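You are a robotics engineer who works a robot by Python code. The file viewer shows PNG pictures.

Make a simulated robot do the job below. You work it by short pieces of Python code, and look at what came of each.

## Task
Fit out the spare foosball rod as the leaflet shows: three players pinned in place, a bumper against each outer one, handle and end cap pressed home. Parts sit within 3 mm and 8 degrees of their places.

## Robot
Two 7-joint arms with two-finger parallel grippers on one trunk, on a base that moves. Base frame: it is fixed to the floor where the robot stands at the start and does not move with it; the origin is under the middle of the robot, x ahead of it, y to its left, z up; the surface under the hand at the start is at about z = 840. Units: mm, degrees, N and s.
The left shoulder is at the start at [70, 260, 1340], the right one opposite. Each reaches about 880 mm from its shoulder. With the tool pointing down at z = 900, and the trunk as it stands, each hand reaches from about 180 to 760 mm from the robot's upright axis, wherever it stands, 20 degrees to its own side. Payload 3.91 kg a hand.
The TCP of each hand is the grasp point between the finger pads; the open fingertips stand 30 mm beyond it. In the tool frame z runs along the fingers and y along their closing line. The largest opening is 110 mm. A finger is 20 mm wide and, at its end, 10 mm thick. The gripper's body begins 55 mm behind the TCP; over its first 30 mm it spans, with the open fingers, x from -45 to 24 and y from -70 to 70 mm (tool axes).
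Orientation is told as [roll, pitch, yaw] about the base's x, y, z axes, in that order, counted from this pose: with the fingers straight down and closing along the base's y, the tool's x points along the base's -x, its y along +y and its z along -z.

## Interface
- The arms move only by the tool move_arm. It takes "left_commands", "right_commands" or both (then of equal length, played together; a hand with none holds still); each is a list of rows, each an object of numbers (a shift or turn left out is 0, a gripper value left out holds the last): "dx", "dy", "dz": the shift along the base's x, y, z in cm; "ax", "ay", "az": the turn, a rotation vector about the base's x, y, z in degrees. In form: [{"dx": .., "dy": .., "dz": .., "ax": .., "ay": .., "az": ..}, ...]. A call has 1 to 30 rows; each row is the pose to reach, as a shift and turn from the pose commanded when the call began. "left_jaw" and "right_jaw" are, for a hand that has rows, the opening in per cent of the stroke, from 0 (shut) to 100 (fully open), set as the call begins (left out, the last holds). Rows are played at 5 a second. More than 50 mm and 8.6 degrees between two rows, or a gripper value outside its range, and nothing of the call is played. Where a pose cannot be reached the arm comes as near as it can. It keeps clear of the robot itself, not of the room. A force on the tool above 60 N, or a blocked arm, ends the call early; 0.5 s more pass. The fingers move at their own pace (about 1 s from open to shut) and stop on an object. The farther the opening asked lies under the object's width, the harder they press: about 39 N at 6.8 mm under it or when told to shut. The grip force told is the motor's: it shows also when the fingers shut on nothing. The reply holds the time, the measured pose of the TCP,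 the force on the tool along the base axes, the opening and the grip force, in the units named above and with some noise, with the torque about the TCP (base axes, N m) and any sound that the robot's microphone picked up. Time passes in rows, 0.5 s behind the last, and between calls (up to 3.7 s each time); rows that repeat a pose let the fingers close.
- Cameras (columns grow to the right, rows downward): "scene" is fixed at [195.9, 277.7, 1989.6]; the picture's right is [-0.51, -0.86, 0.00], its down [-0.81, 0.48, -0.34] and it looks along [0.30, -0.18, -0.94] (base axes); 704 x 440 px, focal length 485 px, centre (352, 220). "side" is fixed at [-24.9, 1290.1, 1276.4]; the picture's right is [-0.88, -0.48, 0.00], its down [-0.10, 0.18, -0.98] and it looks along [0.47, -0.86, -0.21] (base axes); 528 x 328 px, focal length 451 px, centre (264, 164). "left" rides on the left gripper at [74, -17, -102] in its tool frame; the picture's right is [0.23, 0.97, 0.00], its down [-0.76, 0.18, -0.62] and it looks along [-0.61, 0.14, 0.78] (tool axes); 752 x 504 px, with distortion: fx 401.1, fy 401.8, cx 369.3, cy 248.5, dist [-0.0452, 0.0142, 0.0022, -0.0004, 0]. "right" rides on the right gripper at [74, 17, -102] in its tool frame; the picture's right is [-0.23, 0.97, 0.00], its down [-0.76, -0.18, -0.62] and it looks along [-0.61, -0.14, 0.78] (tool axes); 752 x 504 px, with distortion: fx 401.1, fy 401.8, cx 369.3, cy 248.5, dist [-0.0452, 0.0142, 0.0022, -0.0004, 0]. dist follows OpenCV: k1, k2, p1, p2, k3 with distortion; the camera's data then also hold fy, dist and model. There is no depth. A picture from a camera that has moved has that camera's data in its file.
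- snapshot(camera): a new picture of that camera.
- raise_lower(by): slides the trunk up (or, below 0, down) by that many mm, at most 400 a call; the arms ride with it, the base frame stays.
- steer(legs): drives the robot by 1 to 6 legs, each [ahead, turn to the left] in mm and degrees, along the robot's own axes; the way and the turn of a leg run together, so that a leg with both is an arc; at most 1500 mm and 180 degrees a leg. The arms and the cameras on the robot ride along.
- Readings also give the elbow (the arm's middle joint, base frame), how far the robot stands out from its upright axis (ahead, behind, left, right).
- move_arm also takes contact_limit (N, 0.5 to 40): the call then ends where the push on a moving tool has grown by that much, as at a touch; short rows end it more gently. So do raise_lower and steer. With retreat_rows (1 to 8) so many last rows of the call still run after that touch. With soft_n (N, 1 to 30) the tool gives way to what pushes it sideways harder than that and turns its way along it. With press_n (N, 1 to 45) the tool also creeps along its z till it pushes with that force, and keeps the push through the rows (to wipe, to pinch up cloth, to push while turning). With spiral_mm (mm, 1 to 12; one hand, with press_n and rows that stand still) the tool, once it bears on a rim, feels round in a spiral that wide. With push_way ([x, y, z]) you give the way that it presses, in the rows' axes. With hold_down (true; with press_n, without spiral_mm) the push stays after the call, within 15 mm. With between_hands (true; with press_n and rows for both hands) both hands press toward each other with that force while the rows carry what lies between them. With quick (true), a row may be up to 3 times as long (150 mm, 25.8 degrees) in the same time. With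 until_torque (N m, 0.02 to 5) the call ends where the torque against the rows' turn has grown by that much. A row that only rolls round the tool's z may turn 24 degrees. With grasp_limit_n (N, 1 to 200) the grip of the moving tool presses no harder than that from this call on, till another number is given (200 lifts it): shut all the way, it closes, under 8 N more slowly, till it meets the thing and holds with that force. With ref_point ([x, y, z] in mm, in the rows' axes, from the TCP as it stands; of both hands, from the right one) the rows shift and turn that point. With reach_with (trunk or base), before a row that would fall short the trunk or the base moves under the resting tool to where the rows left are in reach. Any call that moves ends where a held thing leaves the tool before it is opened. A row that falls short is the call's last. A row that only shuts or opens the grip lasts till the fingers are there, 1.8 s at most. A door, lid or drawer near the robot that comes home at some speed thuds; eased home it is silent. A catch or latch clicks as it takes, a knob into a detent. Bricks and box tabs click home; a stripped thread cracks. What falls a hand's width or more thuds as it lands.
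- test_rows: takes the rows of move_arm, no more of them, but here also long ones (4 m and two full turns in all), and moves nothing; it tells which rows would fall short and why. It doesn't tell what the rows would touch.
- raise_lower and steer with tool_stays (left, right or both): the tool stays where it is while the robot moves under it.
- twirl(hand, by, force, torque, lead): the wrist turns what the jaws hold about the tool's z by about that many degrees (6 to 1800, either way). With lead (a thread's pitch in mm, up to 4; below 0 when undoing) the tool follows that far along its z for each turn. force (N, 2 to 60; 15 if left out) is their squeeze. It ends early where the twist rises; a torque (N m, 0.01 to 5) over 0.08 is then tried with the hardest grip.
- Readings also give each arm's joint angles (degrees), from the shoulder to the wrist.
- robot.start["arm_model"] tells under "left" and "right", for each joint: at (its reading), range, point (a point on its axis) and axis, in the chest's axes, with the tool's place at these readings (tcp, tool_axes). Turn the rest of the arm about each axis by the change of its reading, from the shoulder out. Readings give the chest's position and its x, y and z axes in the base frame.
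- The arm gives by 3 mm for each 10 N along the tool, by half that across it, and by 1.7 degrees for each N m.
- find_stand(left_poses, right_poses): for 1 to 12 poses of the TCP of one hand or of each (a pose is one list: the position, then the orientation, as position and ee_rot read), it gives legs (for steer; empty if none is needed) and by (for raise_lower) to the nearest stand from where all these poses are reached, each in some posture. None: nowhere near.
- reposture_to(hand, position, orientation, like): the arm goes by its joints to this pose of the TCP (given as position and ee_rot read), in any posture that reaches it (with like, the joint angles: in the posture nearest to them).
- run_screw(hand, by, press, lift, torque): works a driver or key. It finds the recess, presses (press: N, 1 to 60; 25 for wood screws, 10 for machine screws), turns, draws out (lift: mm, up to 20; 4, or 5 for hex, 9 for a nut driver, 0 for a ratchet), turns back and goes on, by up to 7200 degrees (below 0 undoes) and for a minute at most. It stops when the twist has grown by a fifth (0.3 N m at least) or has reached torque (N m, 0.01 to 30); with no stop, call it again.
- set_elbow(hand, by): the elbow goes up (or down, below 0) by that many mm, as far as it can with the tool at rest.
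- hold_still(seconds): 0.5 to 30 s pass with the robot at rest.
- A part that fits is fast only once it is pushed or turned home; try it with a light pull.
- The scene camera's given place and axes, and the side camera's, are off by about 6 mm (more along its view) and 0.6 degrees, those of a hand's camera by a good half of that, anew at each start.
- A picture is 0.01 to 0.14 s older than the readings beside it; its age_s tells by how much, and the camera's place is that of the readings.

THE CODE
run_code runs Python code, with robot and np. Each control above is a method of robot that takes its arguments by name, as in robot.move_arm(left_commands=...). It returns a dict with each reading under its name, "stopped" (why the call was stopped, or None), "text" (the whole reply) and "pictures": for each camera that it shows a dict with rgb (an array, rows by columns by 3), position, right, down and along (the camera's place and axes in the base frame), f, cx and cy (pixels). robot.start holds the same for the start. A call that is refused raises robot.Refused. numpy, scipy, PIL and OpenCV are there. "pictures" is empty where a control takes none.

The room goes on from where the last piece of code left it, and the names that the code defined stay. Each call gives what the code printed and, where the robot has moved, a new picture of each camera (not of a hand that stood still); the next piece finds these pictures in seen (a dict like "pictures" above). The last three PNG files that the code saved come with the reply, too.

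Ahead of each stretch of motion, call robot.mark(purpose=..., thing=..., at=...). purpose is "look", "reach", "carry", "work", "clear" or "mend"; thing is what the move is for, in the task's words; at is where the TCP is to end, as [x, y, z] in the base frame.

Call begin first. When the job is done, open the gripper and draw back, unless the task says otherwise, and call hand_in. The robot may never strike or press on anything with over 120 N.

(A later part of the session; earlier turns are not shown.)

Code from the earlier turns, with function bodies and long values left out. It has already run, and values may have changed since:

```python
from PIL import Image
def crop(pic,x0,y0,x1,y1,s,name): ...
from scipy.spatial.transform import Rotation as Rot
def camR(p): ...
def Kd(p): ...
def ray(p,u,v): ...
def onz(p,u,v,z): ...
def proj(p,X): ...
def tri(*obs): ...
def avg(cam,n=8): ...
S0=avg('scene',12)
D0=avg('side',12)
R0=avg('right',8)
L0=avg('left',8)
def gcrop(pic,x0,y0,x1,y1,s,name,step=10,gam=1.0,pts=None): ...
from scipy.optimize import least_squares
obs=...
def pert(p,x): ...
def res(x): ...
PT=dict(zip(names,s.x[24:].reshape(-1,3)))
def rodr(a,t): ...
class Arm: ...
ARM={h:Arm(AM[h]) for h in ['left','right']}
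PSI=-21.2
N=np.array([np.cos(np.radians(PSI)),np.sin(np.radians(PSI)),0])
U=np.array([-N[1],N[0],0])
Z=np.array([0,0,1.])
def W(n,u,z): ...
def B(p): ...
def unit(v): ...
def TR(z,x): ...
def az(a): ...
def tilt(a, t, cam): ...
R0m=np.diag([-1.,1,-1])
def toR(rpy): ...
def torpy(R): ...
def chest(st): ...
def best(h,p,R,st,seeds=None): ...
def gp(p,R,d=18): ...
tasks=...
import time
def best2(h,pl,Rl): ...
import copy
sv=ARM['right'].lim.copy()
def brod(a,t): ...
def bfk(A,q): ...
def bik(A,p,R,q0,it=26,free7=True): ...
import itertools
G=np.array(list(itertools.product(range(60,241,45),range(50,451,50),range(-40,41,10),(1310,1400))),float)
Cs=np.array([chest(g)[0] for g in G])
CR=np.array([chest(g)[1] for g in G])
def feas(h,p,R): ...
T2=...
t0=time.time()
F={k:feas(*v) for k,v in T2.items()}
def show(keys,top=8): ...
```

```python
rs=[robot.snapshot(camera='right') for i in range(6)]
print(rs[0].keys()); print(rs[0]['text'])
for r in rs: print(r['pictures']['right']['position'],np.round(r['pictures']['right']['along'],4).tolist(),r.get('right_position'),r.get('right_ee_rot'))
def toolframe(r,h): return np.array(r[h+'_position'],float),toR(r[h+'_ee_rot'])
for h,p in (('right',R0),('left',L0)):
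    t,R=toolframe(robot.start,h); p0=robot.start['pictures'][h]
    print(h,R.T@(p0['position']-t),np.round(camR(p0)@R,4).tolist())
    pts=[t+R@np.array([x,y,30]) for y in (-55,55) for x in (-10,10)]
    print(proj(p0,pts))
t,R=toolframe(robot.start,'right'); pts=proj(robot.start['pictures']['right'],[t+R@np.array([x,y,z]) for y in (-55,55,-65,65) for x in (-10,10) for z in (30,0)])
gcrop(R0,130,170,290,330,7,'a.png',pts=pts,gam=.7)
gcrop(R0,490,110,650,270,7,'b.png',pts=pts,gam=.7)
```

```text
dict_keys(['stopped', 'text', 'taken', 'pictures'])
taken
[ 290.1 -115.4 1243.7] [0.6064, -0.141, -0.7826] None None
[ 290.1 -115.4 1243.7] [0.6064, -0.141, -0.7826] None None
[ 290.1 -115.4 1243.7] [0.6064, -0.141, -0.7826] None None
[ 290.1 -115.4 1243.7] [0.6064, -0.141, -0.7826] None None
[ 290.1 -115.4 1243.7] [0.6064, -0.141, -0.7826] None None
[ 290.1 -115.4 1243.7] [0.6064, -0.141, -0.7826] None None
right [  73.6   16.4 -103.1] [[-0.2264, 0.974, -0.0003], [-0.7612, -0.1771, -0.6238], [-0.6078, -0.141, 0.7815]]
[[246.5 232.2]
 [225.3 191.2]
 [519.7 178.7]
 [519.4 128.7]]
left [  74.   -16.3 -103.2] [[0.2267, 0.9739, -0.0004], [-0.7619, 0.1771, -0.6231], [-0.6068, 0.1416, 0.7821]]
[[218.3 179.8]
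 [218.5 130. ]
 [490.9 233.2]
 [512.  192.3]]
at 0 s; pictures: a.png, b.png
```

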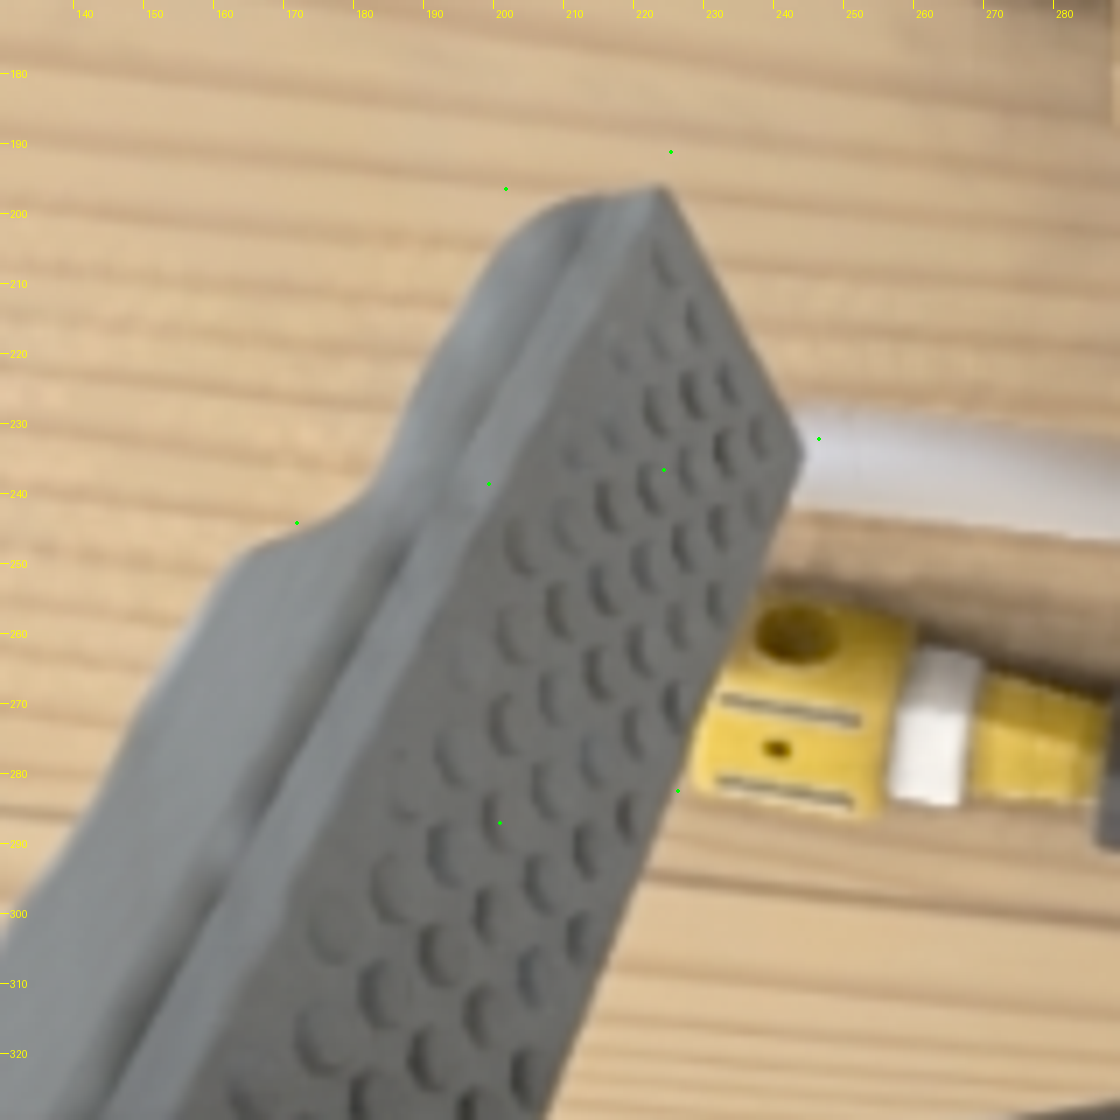

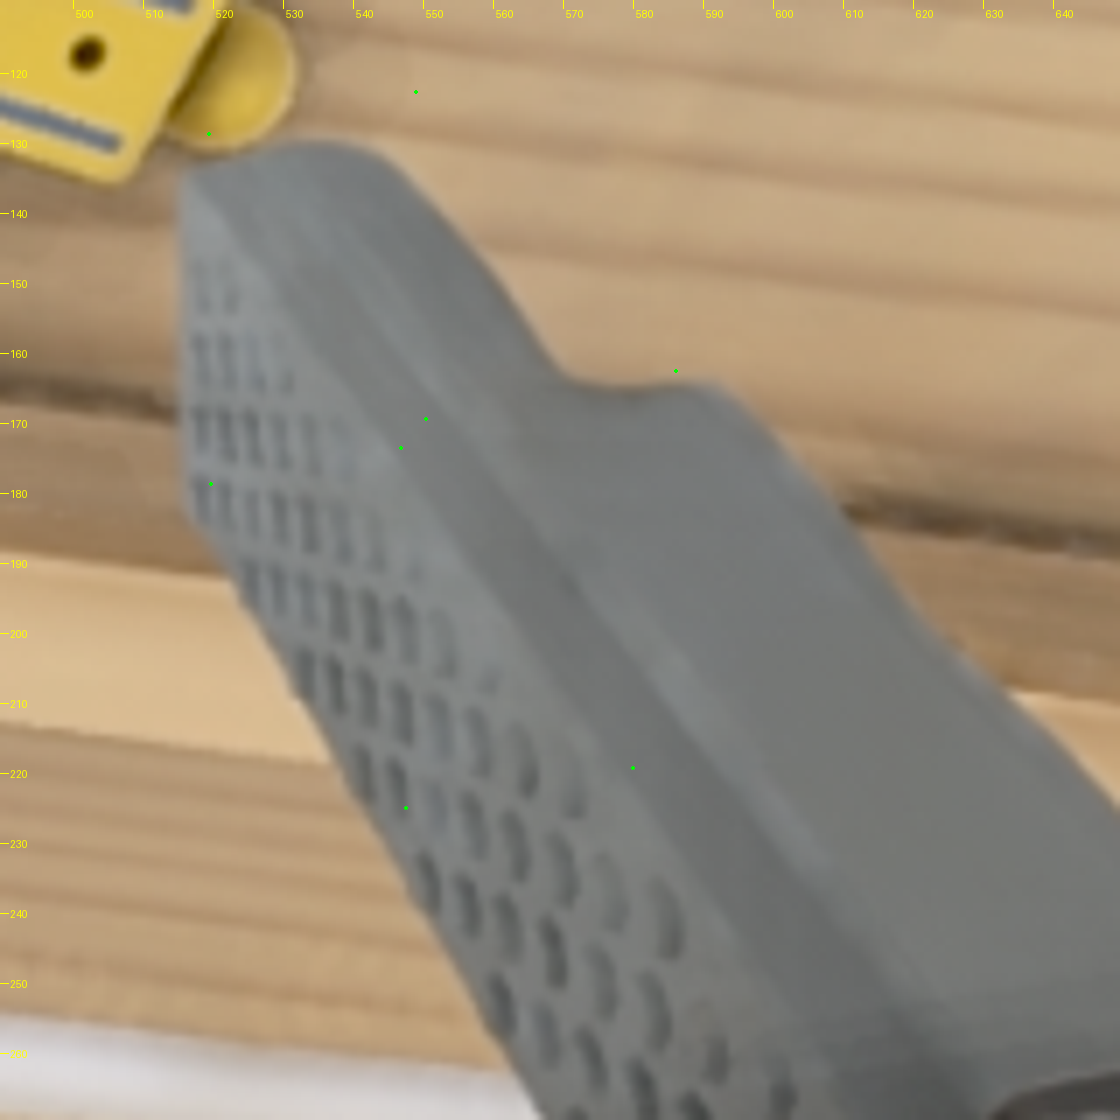

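```python
G=np.array(list(itertools.product((140,170,200),(370,400,430,460),(-15,-10,-5,0),(1340,1400))),float)
Cs=np.array([chest(g)[0] for g in G]);CR=np.array([chest(g)[1] for g in G])
T2['Rb2']=('right',*gp(W(771,65,857),tilt(-20,50,1)))
T2['Rbs0']=('right',*gp(W(579,-190,905),tilt(90,40,1)))
T2['Rp0']=('right',*gp(W(546,-190,905),tilt(0,20,1),24))
T2['Lpin2']=('left',*gp(W(387,519,874),tilt(0,0,-1),26))
keys=['Rb2','Rbs0','Rbs1','Rp0','Rp1','RA','RB','RC','Lpin1','Lpin2','Lh1','Lh2']
F={k:feas(*T2[k]) for k in keys}
m=np.min([F[k] for k in keys],0); print(keys)
for i in np.argsort(-m)[:14]: print(G[i],[round(F[k][i]) for k in keys])
```

```text
['Rb2', 'Rbs0', 'Rbs1', 'Rp0', 'Rp1', 'RA', 'RB', 'RC', 'Lpin1', 'Lpin2', 'Lh1', 'Lh2']
[ 170.  370.   -5. 1400.] [51, 22, 25, 41, 11, 25, 36, 22, 12, 14, 23, 11]
[ 200.  370.   -5. 1400.] [53, 26, 27, 41, 13, 22, 35, 21, 10, 12, 23, 10]
[ 200.  400.  -10. 1400.] [51, 15, 26, 40, 14, 25, 35, 22, 10, 12, 22, 11]
[ 170.  370.  -10. 1400.] [45, 17, 20, 38, 9, 28, 30, 21, 10, 12, 23, 16]
[ 200.  370.  -10. 1400.] [48, 22, 21, 39, 10, 24, 35, 21, 8, 10, 22, 15]
[ 200.  370.  -15. 1400.] [42, 19, 15, 38, 8, 26, 27, 20, 7, 9, 21, 19]
[ 200.  400.   -5. 1400.] [56, 20, 31, 46, 14, 23, 36, 23, 11, 12, 23, 6]
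[ 170.  370.  -15. 1400.] [39, 12, 13, 38, 6, 30, 18, 21, 8, 10, 23, 21]
[ 200.  370.    0. 1400.] [53, 29, 32, 38, 13, 20, 35, 22, 12, 12, 23, 6]
[ 140.  370.    0. 1400.] [55, 22, 29, 45, 3, 26, 37, 22, 17, 18, 23, 6]
[ 170.  400.    0. 1400.] [59, 21, 35, 47, 4, 24, 36, 24, 16, 16, 23, 3]
[ 200.  430.   -5. 1400.] [58, 14, 35, 48, 2, 25, 36, 24, 12, 12, 22, 4]
[ 170.  400.   -5. 1400.] [54, 16, 30, 43, 2, 26, 36, 23, 13, 15, 23, 7]
[ 170.  430.   -5. 1340.] [55, 12, 34, 38, 2, 17, 34, 20, 4, 8, 23, 3]
at 0 s; pictures: none, as the robot has not moved
```

```python
from scipy.optimize import fsolve
def simlegs(s,legs,n=20):
    x,y,h=s; out=[]
    for d,t in legs:
        for i in range(n):
            h+=t/n/2; x+=d/n*np.cos(np.radians(h)); y+=d/n*np.sin(np.radians(h)); h+=t/n/2; out.append((x,y,h))
    return np.array(out)
def f(v): return simlegs((0,0,21.2),[(v[0],v[2]),(v[1],-6-21.2-v[2])])[-1,:2]-[190,375]
for a in (70,80,90):
    v=fsolve(lambda w:f([w[0],w[1],a]),[200,200]); print(a,v)
a=80; v=fsolve(lambda w:f([w[0],w[1],a]),[200,200]); legs=[[float(v[0]),a],[float(v[1]),-27.2-a]]
tr=simlegs((0,0,21.2),legs); print(legs); print(tr[::4])
print('min dist to bench legs',[np.min(np.linalg.norm(tr[:,:2]-l,axis=1)) for l in ([347,-331],[347,820])])
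LOG=[]
def rep(r,hands=('right','left')):
    LOG.append(r); 
    print('t',r.get('t'),'stopped:',r.get('stopped'))
    for h in hands:
        if h+'_position' in r:
            F_=np.array(r[h+'_ft_force']);T_=np.array(r[h+'_ft_torque'])
            print(' ',h,'nuz',B(np.array(r[h+'_position'])),'rpy',r[h+'_ee_rot'],'F',B(F_),'T',np.round(B(T_),2).tolist(),'open',r[h+'_opening'],'grip',r[h+'_grasp_force'],'q',r[h+'_joint angles'])
    std=set(robot.start.keys())
    ex={k:v for k,v in r.items() if k not in std}
    if ex: print('  extra',ex)
    lines=[l for l in r['text'].split('\n') if l.split(':')[0] not in std]
    if lines: print('  text',lines)
    return r
```

```text
70 [ 667.6 -243.9]
80 [519.8 -70. ]
90 [362.8 114.7]
[[519.7844642476107, 80], [-69.96137949611335, -107.2]]
[[ 23.9  10.2  25.2]
 [110.6  67.   41.2]
 [178.3 145.4  57.2]
 [221.8 239.5  73.2]
 [237.7 341.9  89.2]
 [231.1 416.   95.8]
 [229.9 402.1  74.4]
 [223.8 389.7  53. ]
 [213.5 380.3  31.5]
 [200.5 375.4  10.1]]
min dist to bench legs [np.float64(459.77948519470044), np.float64(417.10282799396884)]
at 0 s; pictures: none, as the robot has not moved
```

```python
def f(w): return simlegs((0,0,21.2),[(70,w[0]),(w[1],0),(110,-27.2-w[0])])[-1,:2]-[190,375]
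w=fsolve(f,[55,280]); legs=[[70,float(w[0])],[float(w[1]),0],[110,float(-27.2-w[0])]]; print(legs)
tr=simlegs((0,0,21.2),legs); print(tr[::10])
c,Rc=chest((190,375,-6,1400))
robot.mark(purpose='reach',thing='first bumper',at=(c+Rc@np.array([363,-132,-200])).tolist())
r=rep(robot.raise_lower(by=60))
r=rep(robot.steer(legs=legs))
print(r['robot x, y, heading'],r['chest position'],B(np.array(r['chest position'])))
```

```text
[[70, 55.37658516482715], [273.55738715747304, 0], [110, -82.57658516482715]]
[[  3.2   1.3  24. ]
 [ 30.6  22.6  51.7]
 [ 47.4  64.   76.6]
 [ 79.2 197.1  76.6]
 [109.2 322.1  72.4]
 [142.5 364.4  31.2]]
t 1.4 stopped: None
  right nuz [ 385.5    7.7 1199.3] rpy [0.0, 0.2, 0.0] F [ 0.2 -0.3  0.8] T [-0.01, -0.0, 0.0] open 109.9 grip 0.1 q [103.3, 19.9, -90.0, 137.4, -83.8, 11.8, -151.9]
  left nuz [ 183.3  732.8 1233.2] rpy [0.0, 0.1, 0.0] F [-0.4  0.8 -0.2] T [-0.01, 0.02, 0.0] open 109.8 grip 0.0 q [-30.7, 121.7, 11.5, 89.6, -66.8, 27.1, 107.1]
t 9.7 stopped: None
  right nuz [ 539.8  212.1 1202.1] rpy [-0.1, 0.0, -26.7] F [ 0.5 -0.2  0.5] T [-0.01, -0.0, -0.02] open 109.9 grip 0.0 q [103.4, 20.0, -89.9, 137.4, -83.8, 11.9, -152.0]
  left nuz [ 683.6  951.2 1234.2] rpy [-0.1, -0.1, -26.7] F [ 0.7  0.1 -0.3] T [0.0, 0.02, -0.02] open 109.8 grip 0.1 q [-30.8, 121.8, 11.5, 89.4, -66.7, 27.2, 107.0]
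[314.8, 280.6, -26.8] [314.8, 283.8, 1400.3] [ 190.9  378.4 1400.3]
at 10 s; pictures: scene, right, left, side
```

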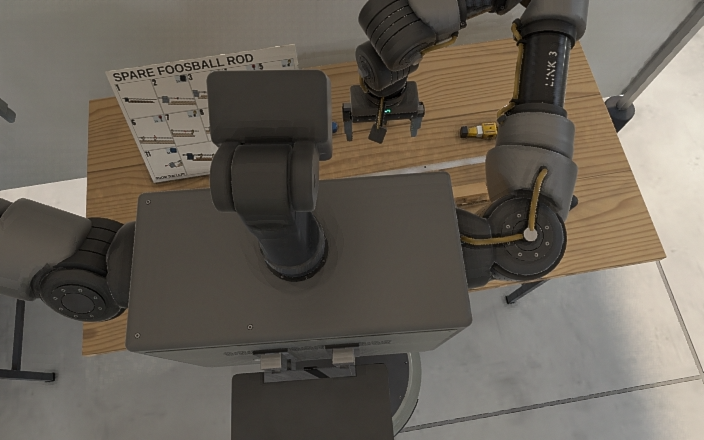

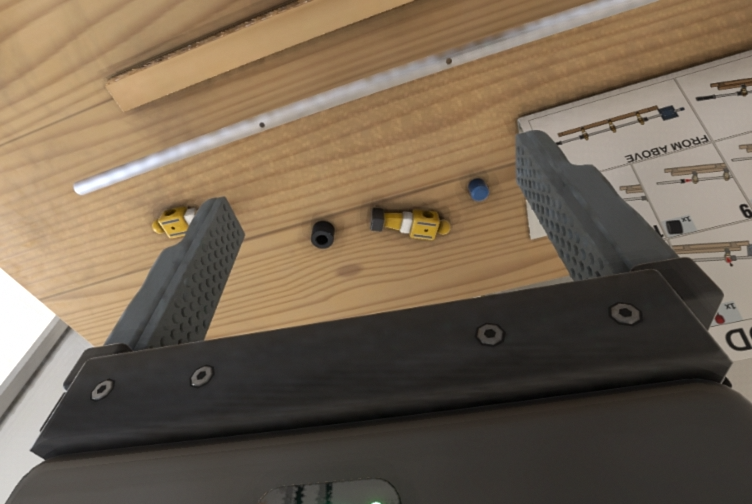

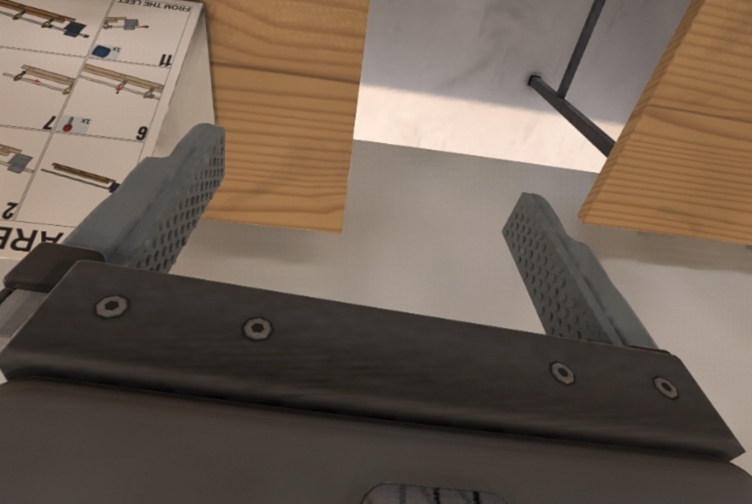

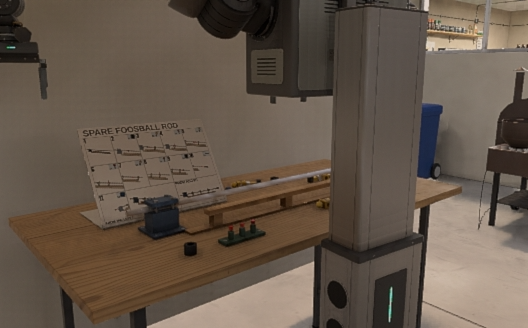

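```python
R1=avg('right',6); L1=avg('left',6)
gcrop(R1,60,100,300,260,6,'a.png',step=20,gam=.8)
gcrop(R1,290,30,530,270,6,'b.png',step=20,gam=.8)
a=Image.fromarray(R1['rgb']).crop((510,40,752,340)).rotate(180).resize((242*4,1200),Image.LANCZOS)
b=Image.fromarray(L1['rgb']).crop((0,0,220,260)).rotate(180).resize((880,1040),Image.LANCZOS)
c=Image.new('RGB',(1848,1200)); c.paste(b,(0,0)); c.paste(a,(880,0)); c.save('c.png')
```

```text
at 10 s; pictures: a.png, b.png, c.png
```

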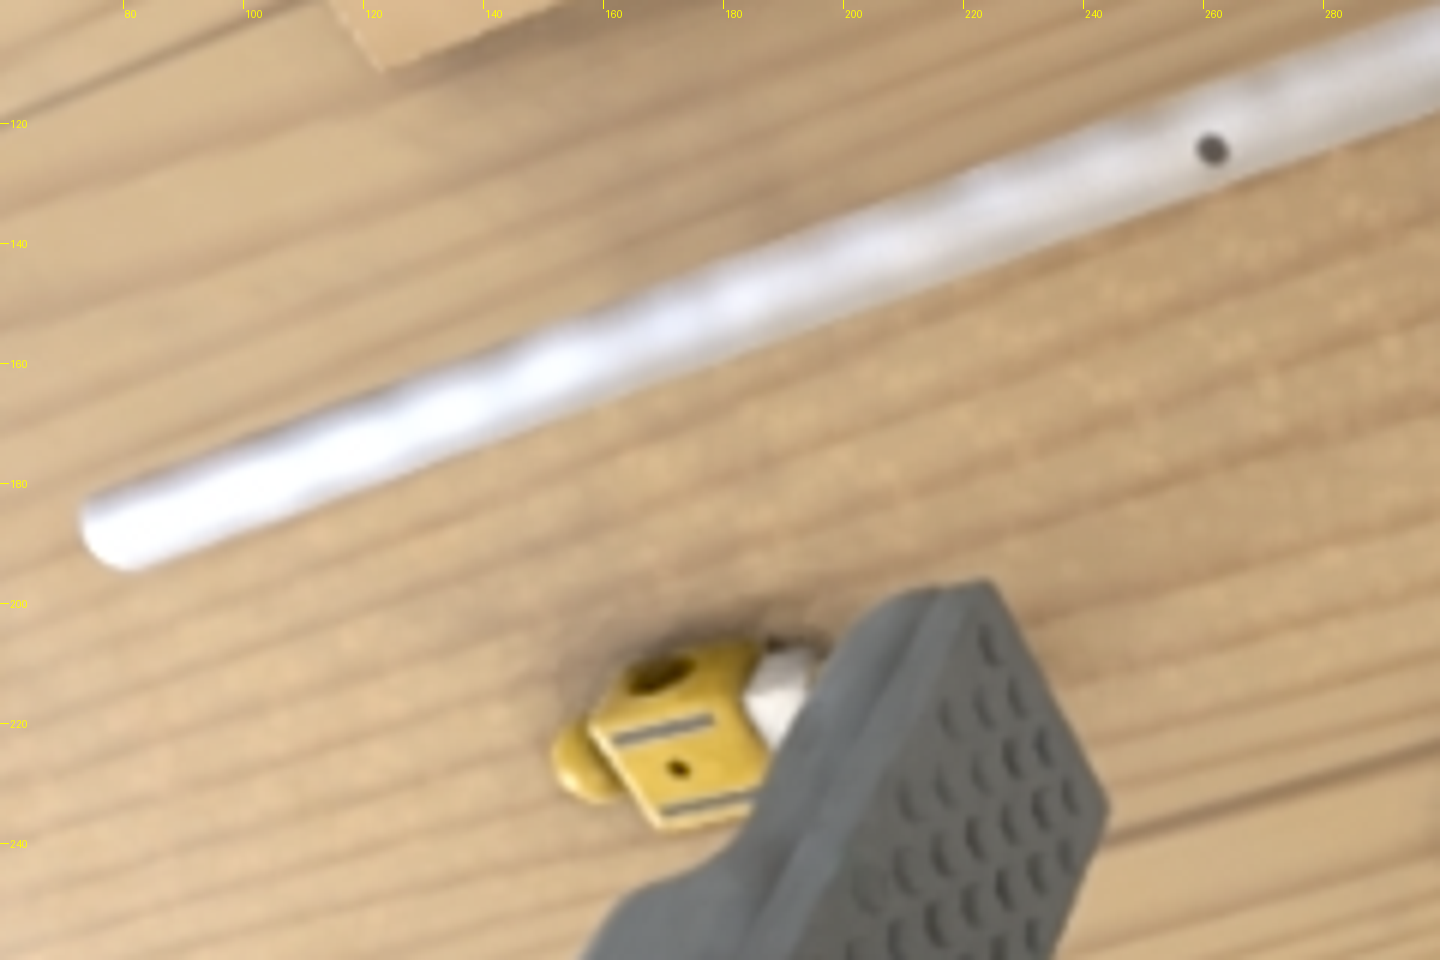

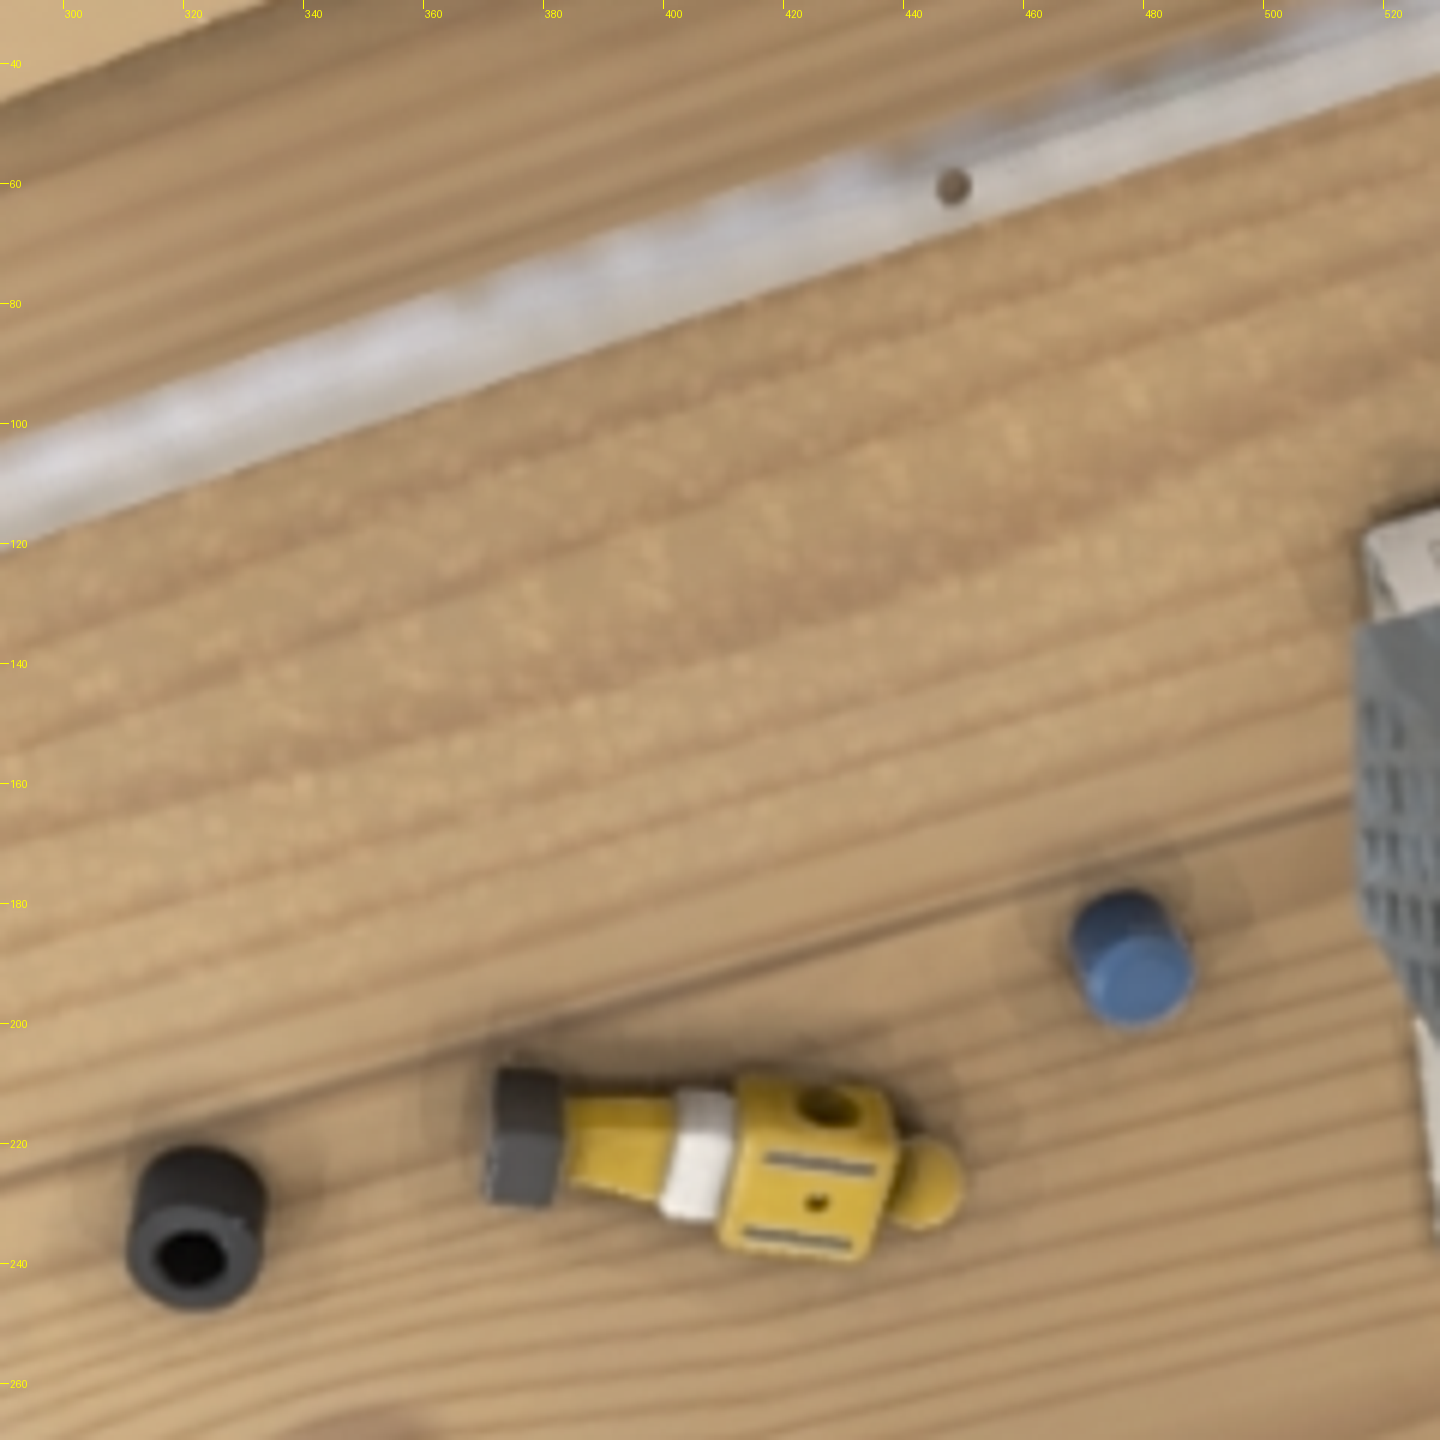

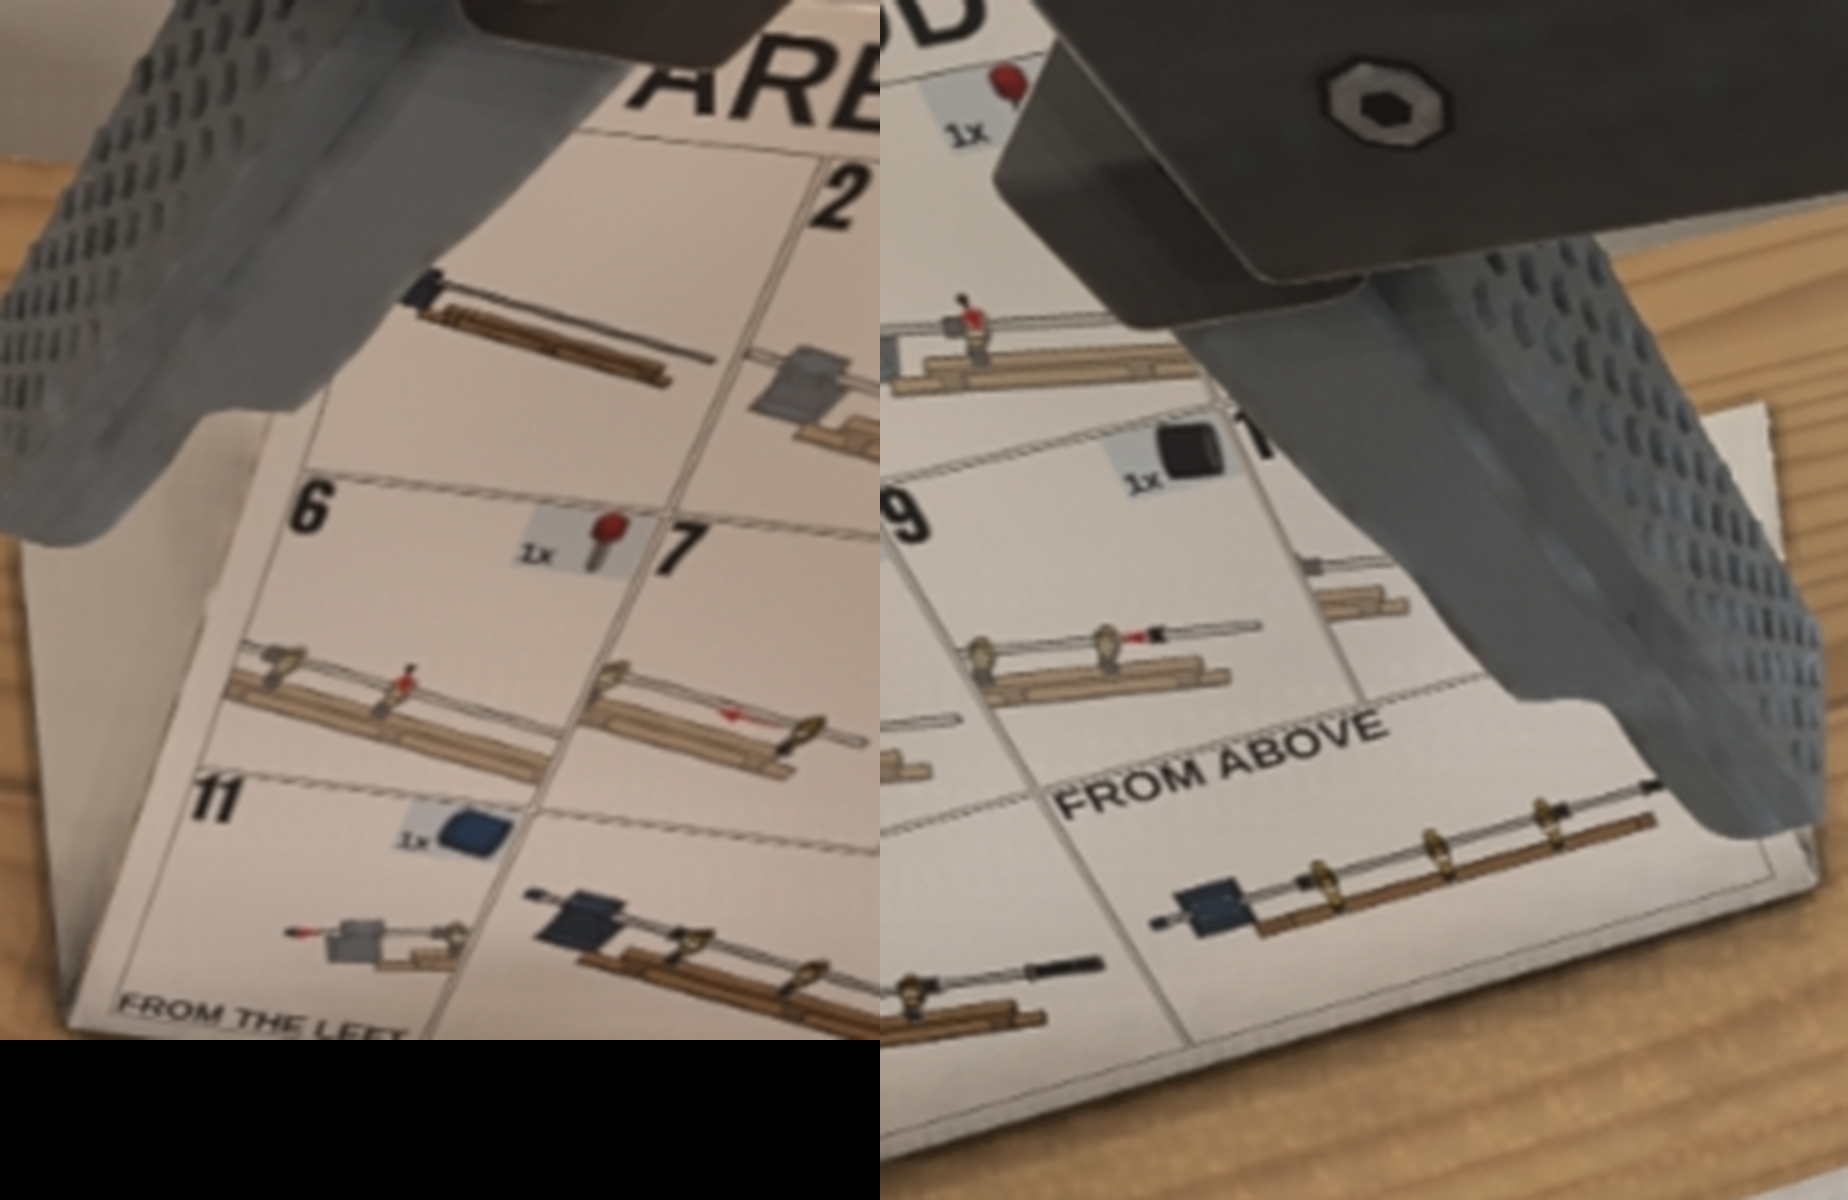

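```python
def blob(p,u,v,r=6,dark=True,ch=None):
    a=p['rgb'].astype(float); g=a.mean(2) if ch is None else a[...,ch]
    for it in range(3):
        x0,y0=int(round(u)),int(round(v)); yy,xx=np.mgrid[y0-r:y0+r+1,x0-r:x0+r+1]; w=g[yy,xx]; d=np.hypot(xx-u,yy-v)
        bg=np.median(w[(d>r-1.5)&(d<=r+.5)]); s=(bg-w) if dark else (w-bg); s=s*(d<=r); m=s.max(); s=np.clip(s/m-.3,0,.35)
        u,v=(s*xx).sum()/s.sum(),(s*yy).sum()/s.sum()
    return (round(u,2),round(v,2))
PIC={'S':('scene',S0),'D':('side',D0),'R':('right',R0),'L':('left',L0),'R1':('right',R1),'L1':('left',L1)}
obs['h3']={'S':(424.2,166.3),'R':blob(R0,415.8,257.3,4),'R1':blob(R1,261.2,124.2,5)}
obs['h2']={'S':(346.7,178.3),'R1':blob(R1,448,60.3,5)}
obs['pC']={'S':(489.5,127.3),'R':blob(R0,240,276,3),'R1':blob(R1,172.3,227.3,3)}
obs['pA']={'S':(410.5,232.8),'R':blob(R0,501.5,116.8,5)}
obs['pB']={'S':blob(S0,360,110,2),'R1':blob(R1,425.2,229.7,3)}
obs['b2']['R1']=(321,239); obs['cap']['R1']=(478.7,192.8)
obs['railRf']={'R':(289.3,187.5),'R1':(122.7,110.8)}
obs['tip']={'D':(350.3,165.3),'R1':(79.5,187.5)}
obs['lfBR']['R1']=(516.5,117)
print({k:obs[k] for k in ['h3','h2','pC','pA','pB']})
SIG={'scene':[4,4,7,.4,.4,.4],'side':[4,4,7,.4,.4,.4],'right':[2.5,2.5,3,.3,.3,.3],'left':[2.5,2.5,3,.3,.3,.3]}
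CN=list(SIG); MOUNT={c:np.zeros(6) for c in CN}
def fproj(p,X):
    c=(np.atleast_2d(X)-p['position'])@camR(p).T; x=c[:,0]/c[:,2];y=c[:,1]/c[:,2]
    if 'dist' in p:
        k1,k2,p1,p2,_=p['dist']; r2=x*x+y*y; f=1+k1*r2+k2*r2*r2
        x,y=x*f+2*p1*x*y+p2*(r2+2*x*x),y*f+p1*(r2+2*y*y)+2*p2*x*y
    return np.c_[p['f']*x+p['cx'],p.get('fy',p['f'])*y+p['cy']].squeeze()
EXTRA=[]
def BA(verbose=True,psig=(.3,.3,.3,.05,.05,.05)):
    global PT,CAM
    names=[n for n in obs if len(obs[n])>=2]; pn=list(PIC); npar=24+6*len(pn)
    def cams_(x): return {k:pert(pert(PIC[k][1],x[24+6*i:30+6*i]),x[6*CN.index(PIC[k][0]):][:6]) for i,k in enumerate(pn)}
    x0=np.r_[np.concatenate([MOUNT[c] for c in CN]),np.zeros(6*len(pn))]; c0=cams_(x0)
    X0=np.array([tri(*[(c0[c],*uv[:2]) for c,uv in obs[n].items()])[0] for n in names])
    idx={k:[(i,obs[n][k]) for i,n in enumerate(names) if k in obs[n]] for k in pn}
    def res(x):
        cs=cams_(x); X=x[npar:].reshape(-1,3); r=[]
        for k in pn:
            if idx[k]:
                uv=np.array([o[1][:2] for o in idx[k]]); sg=np.array([o[1][2] if len(o[1])>2 else .5 for o in idx[k]])
                r.append(((fproj(cs[k],X[[o[0] for o in idx[k]]])-uv)/sg[:,None]).ravel())
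        r.append(x[:24]/np.concatenate([SIG[c] for c in CN])); r.append(x[24:npar]/np.tile(psig,len(pn)))
        for e in EXTRA: r.append(np.ravel(e(x,cs,dict(zip(names,X)))))
        return np.concatenate(r)
    s=least_squares(res,np.r_[x0,X0.ravel()],loss='soft_l1',x_scale='jac')
    for i,c in enumerate(CN): MOUNT[c]=s.x[6*i:6*i+6]
    CAM=cams_(s.x); PT=dict(zip(names,s.x[npar:].reshape(-1,3)))
    print({c:np.round(MOUNT[c],2).tolist() for c in CN},'cost',round(s.cost,1))
    print('pose corr',{k:np.round(s.x[24+6*i:30+6*i],2).tolist() for i,k in enumerate(pn) if np.abs(s.x[24+6*i:30+6*i]/psig).max()>1.5})
    for n in names:
        if verbose is True or (verbose and n in verbose): print(n,B(PT[n]),{c:np.round(fproj(CAM[c],PT[n])-uv[:2],1).tolist() for c,uv in obs[n].items()})
BA()
```

```text
{'h3': {'S': (424.2, 166.3), 'R': (np.float64(416.3), np.float64(257.92)), 'R1': (np.float64(261.77), np.float64(124.79))}, 'h2': {'S': (346.7, 178.3), 'R1': (np.float64(448.47), np.float64(60.59))}, 'pC': {'S': (489.5, 127.3), 'R': (np.float64(240.57), np.float64(276.53)), 'R1': (np.float64(172.67), np.float64(227.73))}, 'pA': {'S': (410.5, 232.8), 'R': (np.float64(502.03), np.float64(117.25))}, 'pB': {'S': (np.float64(359.69), np.float64(109.39)), 'R1': (np.float64(425.68), np.float64(230.2))}}
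{'scene': [-7.34, -0.68, 7.48, 0.22, 0.6, -0.12], 'side': [3.39, 1.23, -4.89, 0.34, -0.24, -0.16], 'right': [1.18, 0.27, -2.89, 0.16, -0.02, 0.02], 'left': [-1.59, 0.13, 0.99, 0.03, -0.12, 0.07]} cost 14.9
pose corr {}
pin1 [386.9 555.2 878.2] {'S': [-0.3, 0.2], 'D': [-0.0, 0.4], 'L': [-0.2, 0.0]}
pin2 [387.1 518.6 877.9] {'S': [-0.1, -0.2], 'D': [0.1, -0.0], 'L': [0.0, -0.1]}
pin3 [387.  482.9 878.7] {'S': [-0.2, -0.1], 'D': [0.1, 0.2], 'L': [-0.1, -0.0]}
sc1 [387.7 574.  847.6] {'S': [0.2, 0.1], 'D': [-0.0, -0.1], 'L': [0.0, 0.1]}
sc2 [387.8 461.5 847.4] {'S': [0.2, -0.2], 'D': [0.1, -0.5], 'L': [0.2, -0.1]}
b1 [390.8 673.1 862.5] {'S': [-0.8, 0.4], 'D': [-0.2, 0.3], 'L': [-0.5, -0.0]}
cs [539.1 687.3 844.9] {'S': [0.4, -0.1], 'D': [0.1, -0.2], 'L': [0.3, 0.0]}
railLn [495.2 547.2 894. ] {'S': [0.2, -0.0], 'D': [1.2, -0.0], 'L': [0.2, 0.2]}
railLf [523.  547.3 892.8] {'S': [-0.3, -0.2], 'L': [-0.0, -0.1]}
railRn [498.5 -53.6 886.3] {'R': [-0.0, -0.0], 'D': [-0.1, -0.1]}
baseRn [497.2 -84.1 838.2] {'R': [0.0, 0.0], 'D': [0.0, 0.0]}
pA [432.2 146.5 864.2] {'S': [-0.0, -0.2], 'R': [0.0, -0.1]}
hand [ 423.3 -220.3  940.8] {'S': [0.1, 0.0], 'R': [0.0, 0.0], 'D': [0.1, -0.0]}
h3 [577.5  87.4 916. ] {'S': [-0.1, -0.3], 'R': [-0.1, 0.1], 'R1': [0.0, -0.2]}
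pC [ 681.8 -117.1  864.6] {'S': [-0.2, 0.0], 'R': [-0.1, 0.0], 'R1': [-0.0, -0.0]}
b2 [769.9  65.4 857.8] {'S': [0.3, 0.6], 'D': [-0.1, -0.0], 'R1': [0.1, 0.2]}
cap [766.7 288.4 855.2] {'S': [-0.1, -0.8], 'D': [0.4, 0.1], 'R1': [0.0, -0.1]}
rodL [576.1 745.4 912.4] {'S': [0.2, 0.1], 'D': [-0.2, -0.1]}
clampscrew [561.2 673.  931.7] {'S': [0.1, 0.1], 'D': [-0.1, -0.1]}
h1 [577.7 468.  914.7] {'S': [-0.0, 0.1], 'R': [-0.0, 0.1]}
lfBR [688.4 350.8 836.9] {'S': [0.0, 0.4], 'D': [0.1, 0.0], 'R1': [0.1, 0.2]}
lfBL [685.8 768.  840.2] {'S': [0.1, 0.1], 'D': [-0.1, -0.1]}
lfTL [ 836.5  766.2 1101.3] {'S': [0.1, 0.0], 'D': [-0.1, -0.1]}
h2 [578.  278.2 914.6] {'S': [-0.0, -0.0], 'R1': [-0.0, -0.0]}
pB [783.1 210.3 882.6] {'S': [0.1, -0.0], 'R1': [0.0, -0.0]}
railRf [521.9 -52.2 895.1] {'R': [0.2, -0.2], 'R1': [-0.1, 0.3]}
tip [ 578.2 -157.1  902.1] {'D': [-0.4, 0.2], 'R1': [-0.1, -0.0]}
at 10 s; pictures: none, as the robot has not moved
```

```python
from scipy.spatial.transform import Slerp
from scipy.interpolate import PchipInterpolator
def nominal(h):
    s=1 if h=='right' else -1
    al=unit([-0.6069,-s*0.1413,0.7821]); ri=unit([-s*0.2267,0.974,0]); ri=unit(ri-al*(ri@al)); dn=np.cross(al,ri)
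    return np.array([74,s*17.,-102.4]),np.array([ri,dn,al])
def pose_from_pic(p,h):
    m,Rm=nominal(h); R=Rot.from_matrix(camR(p).T@Rm).as_matrix(); return np.array(p['position'])-R@m,R
def snap(h): return robot.snapshot(camera=h)['pictures'][h]
def cur(h): return pose_from_pic(snap(h),h)
def fix(p,h): return pert(p,MOUNT[h])
CMD={h:cur(h) for h in ('left','right')}
def path(start,wps,vmax=40,wmax=7.5,ease=True,n=None):
    ps=np.array([start[0]]+[w[0] for w in wps]); Rs=Rot.from_matrix([start[1]]+[w[1] for w in wps])
    d=np.maximum(np.linalg.norm(np.diff(ps,axis=0),axis=1)/vmax,np.degrees((Rs[1:]*Rs[:-1].inv()).magnitude())/wmax)+1e-6
    s=np.r_[0,np.cumsum(d)]; P=PchipInterpolator(s,ps) if len(ps)>2 else (lambda t: ps[0]+np.outer(t/s[-1],ps[1]-ps[0])); S=Slerp(s,Rs)
    k=n or max(1,int(np.ceil(s[-1])))
    while True:
        w=np.ones(k)
        if ease and k>=4: w[0]=.6; w[-1]=.4; w[-2]=.8
        t=np.clip(np.cumsum(w)/w.sum()*s[-1],0,s[-1]); pp=P(t); rr=S(t)
        dp=np.linalg.norm(np.diff(np.r_[[ps[0]],pp],axis=0),axis=1); ra=Rot.concatenate([Rs[0],rr]); dr=np.degrees((ra[1:]*ra[:-1].inv()).magnitude())
        if n or (dp.max()<=min(49,vmax*1.15) and dr.max()<=min(8.5,wmax*1.12)): break
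        k+=1
    return list(zip(pp,rr.as_matrix()))
def rows(start,poses):
    out=[]
    for p,R in poses:
        d=(p-start[0])/10; a=Rot.from_matrix(R@start[1].T).as_rotvec(degrees=True)
        out.append(dict(dx=float(d[0]),dy=float(d[1]),dz=float(d[2]),ax=float(a[0]),ay=float(a[1]),az=float(a[2])))
    return out
def test(h,wps,start=None):
    st=CMD[h]; ps=[]
    for w in wps: ps+=path(ps[-1] if ps else st,[w],vmax=140,wmax=45,ease=False,n=max(1,int(np.ceil(np.degrees(Rot.from_matrix(w[1]@(ps[-1] if ps else st)[1].T).magnitude())/60))))
    print(robot.test_rows(**{h+'_commands':rows(st,ps)})['text'])
def go(h,wps,jaw=None,vmax=40,wmax=7.5,hold=0,ease=True,n=None,show=True,**kw):
    ps=path(CMD[h],wps,vmax,wmax,ease,n); ps+= [ps[-1]]*hold
    while ps:
        k=len(ps) if len(ps)<=30 else (len(ps)+1)//2 if len(ps)<=60 else 30
        part,ps=ps[:k],ps[k:]
        a={h+'_commands':rows(CMD[h],part)}
        if jaw is not None: a[h+'_jaw']=float(jaw/1.1)
        r=robot.move_arm(**a,**kw)
        m=pose_from_pic(r['pictures'][h],h) if h in r['pictures'] else cur(h)
        if r['stopped'] or any(x in kw for x in ('press_n','soft_n')): CMD[h]=m
        else: CMD[h]=part[-1]
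        if show:
            rep(r,(h,)); print('  cam-pose',B(m[0]),'err',B(m[0]-part[-1][0]),np.round(B(Rot.from_matrix(m[1]@part[-1][1].T).as_rotvec(degrees=True)),2).tolist())
        else: LOG.append(r)
        if r['stopped']: break
    return r
print([(h,B(CMD[h][0]),torpy(CMD[h][1])) for h in CMD])
Rb=tilt(-55,50,-1); g=gp(W(770,65.4,856),Rb,22)
Rs_=tilt(90,40,1)
test('right',[(g[0]-50*Rb[:,2]+60*Z,Rb),g,(g[0]+120*Z,Rb),gp(W(578,-200,950),Rs_,22),gp(W(578,-180,907),Rs_,22),gp(W(578,100,907),Rs_,22),gp(W(578,300,907),Rs_,22),gp(W(578,500,907),Rs_,22)])
```

```text
[('left', array([ 683.5,  951.1, 1234.2]), array([  0. ,  -0. , -26.6])), ('right', array([ 540.2,  212.9, 1201.5]), array([  0. ,   0. , -26.7]))]
every row is in reach
at 10 s; pictures: scene, side
```

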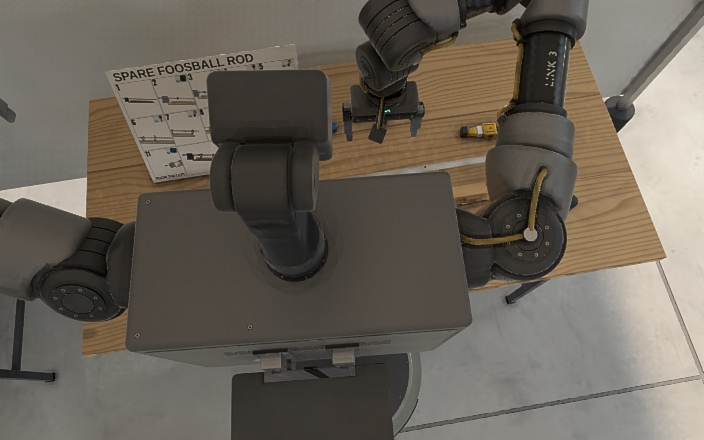

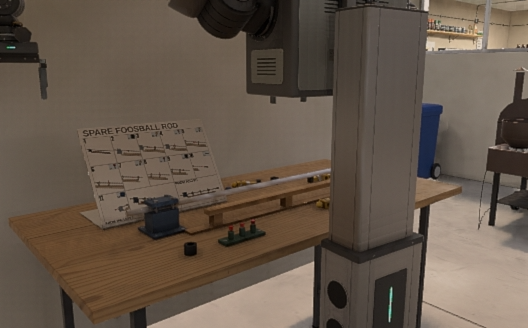

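```python
def boxpts(x,y,z,st=8):
    g=[np.linspace(a,b,max(2,int((b-a)/st)+1)) for a,b in (x,y,z)]; P=np.array(np.meshgrid(*g)).reshape(3,-1).T
    m=np.zeros(len(P),bool)
    for i,(a,b) in enumerate((x,y,z)): m|=np.isclose(P[:,i],a)|np.isclose(P[:,i],b)
    return P[m]
def handpts(h,jaw):
    s=1 if h=='right' else -1; d={}
    d['finger']=np.concatenate([boxpts((-10,10),sorted((k*jaw/2,k*(jaw/2+10))),(0,30),4) for k in(1,-1)]+[boxpts((-10,10),sorted((k*jaw/2,k*(jaw/2+16))),(-55,0),5) for k in(1,-1)])
    d['body']=boxpts((-45,24),(-70,70),(-110,-55))
    c=boxpts((-16,16),(-20,20),(-16,16)); c=c@Rot.from_euler('y',45,degrees=True).as_matrix().T+[83,s*18,-113]
    d['cam']=np.r_[c,boxpts((30,80),sorted((0,s*25)),(-140,-118))]
    th=np.linspace(0,2*np.pi,16,endpoint=False); d['wrist']=np.array([[50*np.cos(t),50*np.sin(t),z] for t in th for z in range(-240,-109,20)])
    return d
OB={'table':((292,990),(-455,945),(800,839)),'rod':((570,586),(-155,746),(899,915)),'rail':((495,523),(-54,548),(839,894)),'clamp':((550,606),(600,686),(839,936)),
 'pins':((378,396),(474,564),(839,880)),'b1':((375,407),(657,689),(839,864)),'handle':((406,440),(-237,-203),(839,943)),'cap':((755,778),(277,299),(839,858)),
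 'A':((402,452),(70,185),(839,872)),'B':((745,820),(135,240),(839,872)),'C':((663,703),(-156,-42),(839,872)),'b2':((754,786),(49,81),(839,864))}
def clear(h,poses,jaw,skip=(),thr=25):
    hp=handpts(h,jaw); out={}; M=np.array([N,U,Z])
    for i,(p,R) in enumerate(poses):
        for k,P in hp.items():
            Q=(P@R.T+p)@M.T
            for o,b in OB.items():
                if o in skip: continue
                b=np.array(b,float); d=np.linalg.norm(np.maximum(0,np.maximum(b[:,0]-Q,Q-b[:,1])),axis=1).min()
                if d<out.get((k,o),(thr,))[0]: out[(k,o)]=(round(d,1),i)
            a=np.array([686,839.]);e=np.array([836,1102.])-a; t=np.clip((Q[:,[0,2]]-a)@e/(e@e),0,1); d2=np.linalg.norm(Q[:,[0,2]]-a-np.outer(t,e),axis=1)
            d=np.hypot(d2,np.maximum(0,np.maximum(348-Q[:,1],Q[:,1]-770))).min()
            if d<out.get((k,'leaflet'),(thr,))[0]: out[(k,'leaflet')]=(round(d,1),i)
    print('near:',{k:(float(v[0]),v[1]) for k,v in out.items()},'of',len(poses))
pre=(g[0]+45*Z-25*Rb[:,2],Rb)
clear('right',path(CMD['right'],[pre]),60); clear('right',path(pre,[g],vmax=10),60)
robot.mark(purpose='reach',thing='first bumper',at=g[0].tolist())
r=go('right',[pre],jaw=60)
```

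```text
near: {} of 10
near: {('finger', 'b2'): (7.5, 6), ('finger', 'B'): (10.7, 6), ('finger', 'table'): (4.2, 6), ('body', 'B'): (15.1, 6), ('cam', 'B'): (23.8, 6), ('cam', 'table'): (22.9, 6)} of 7
t 12.2 stopped: None
  right nuz [747.  96. 932.] rpy [-0.1, -50.2, -75.9] F [-0.3 -0.1  0.2] T [-0.02, -0.01, -0.02] open 60.3 grip 0.0 q [77.3, -5.1, -142.0, 69.8, -75.6, -32.3, -127.8]
  extra {"right joints allow a turn about the tool's z of": [300.0, -40.0]}
  text ["right joints allow a turn about the tool's z of: [300.0, -40.0]"]
  cam-pose [749.2  95.8 932.7] err [-0.2  0.9  1.5] [-0.13, -0.1, 0.21]
at 12 s; pictures: scene, right, side
```

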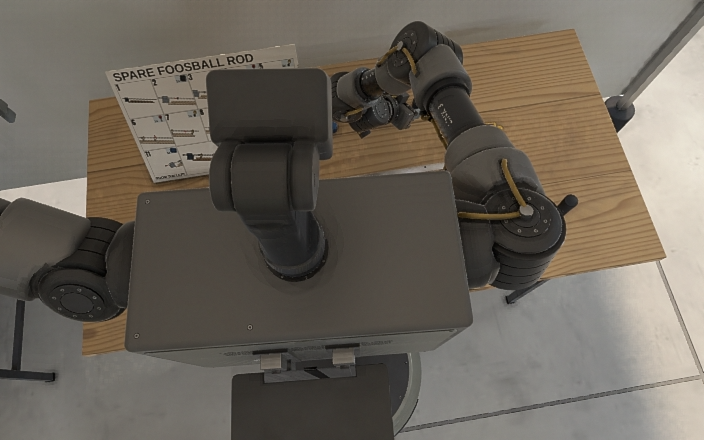

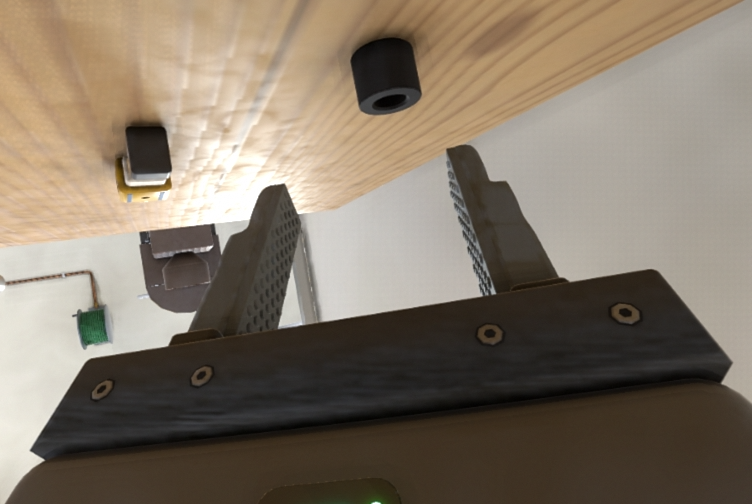

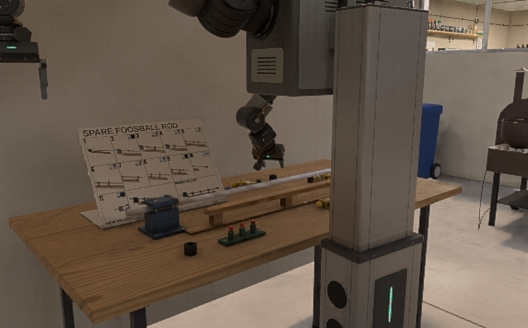

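```python
R2=avg('right',6); PIC['R2']=('right',R2)
print(R2['position'],r['pictures']['right']['position'],seen['right']['position'])
def circ(c,ax,rad,n=36):
    ax=unit(ax); a=unit(np.cross(ax,[.3,.5,.81])); b=np.cross(ax,a); t=np.linspace(0,2*np.pi,n,endpoint=False); return c+rad*(np.outer(np.cos(t),a)+np.outer(np.sin(t),b))
c2=fix(R2,'right')
gcrop(R2,330,20,450,130,10,'a.png',gam=.55,pts=fproj(c2,np.r_[circ(W(770,65.4,863),Z,15),circ(W(770,65.4,839),Z,15),circ(W(770,65.4,863),Z,8.5)]))
gcrop(R2,100,110,200,220,10,'b.png',gam=.8,pts=fproj(c2,[PT['pC']]))
```

```text
Traceback (most recent call last):
  File "code18", line 3, in <module>
    print(R2['position'],r['pictures']['right']['position'],seen['right']['position'])
                         ~~~~~~~~~~~~~^^^^^^^^^
KeyError: 'right'
at 12 s; pictures: none, as the robot has not moved
```

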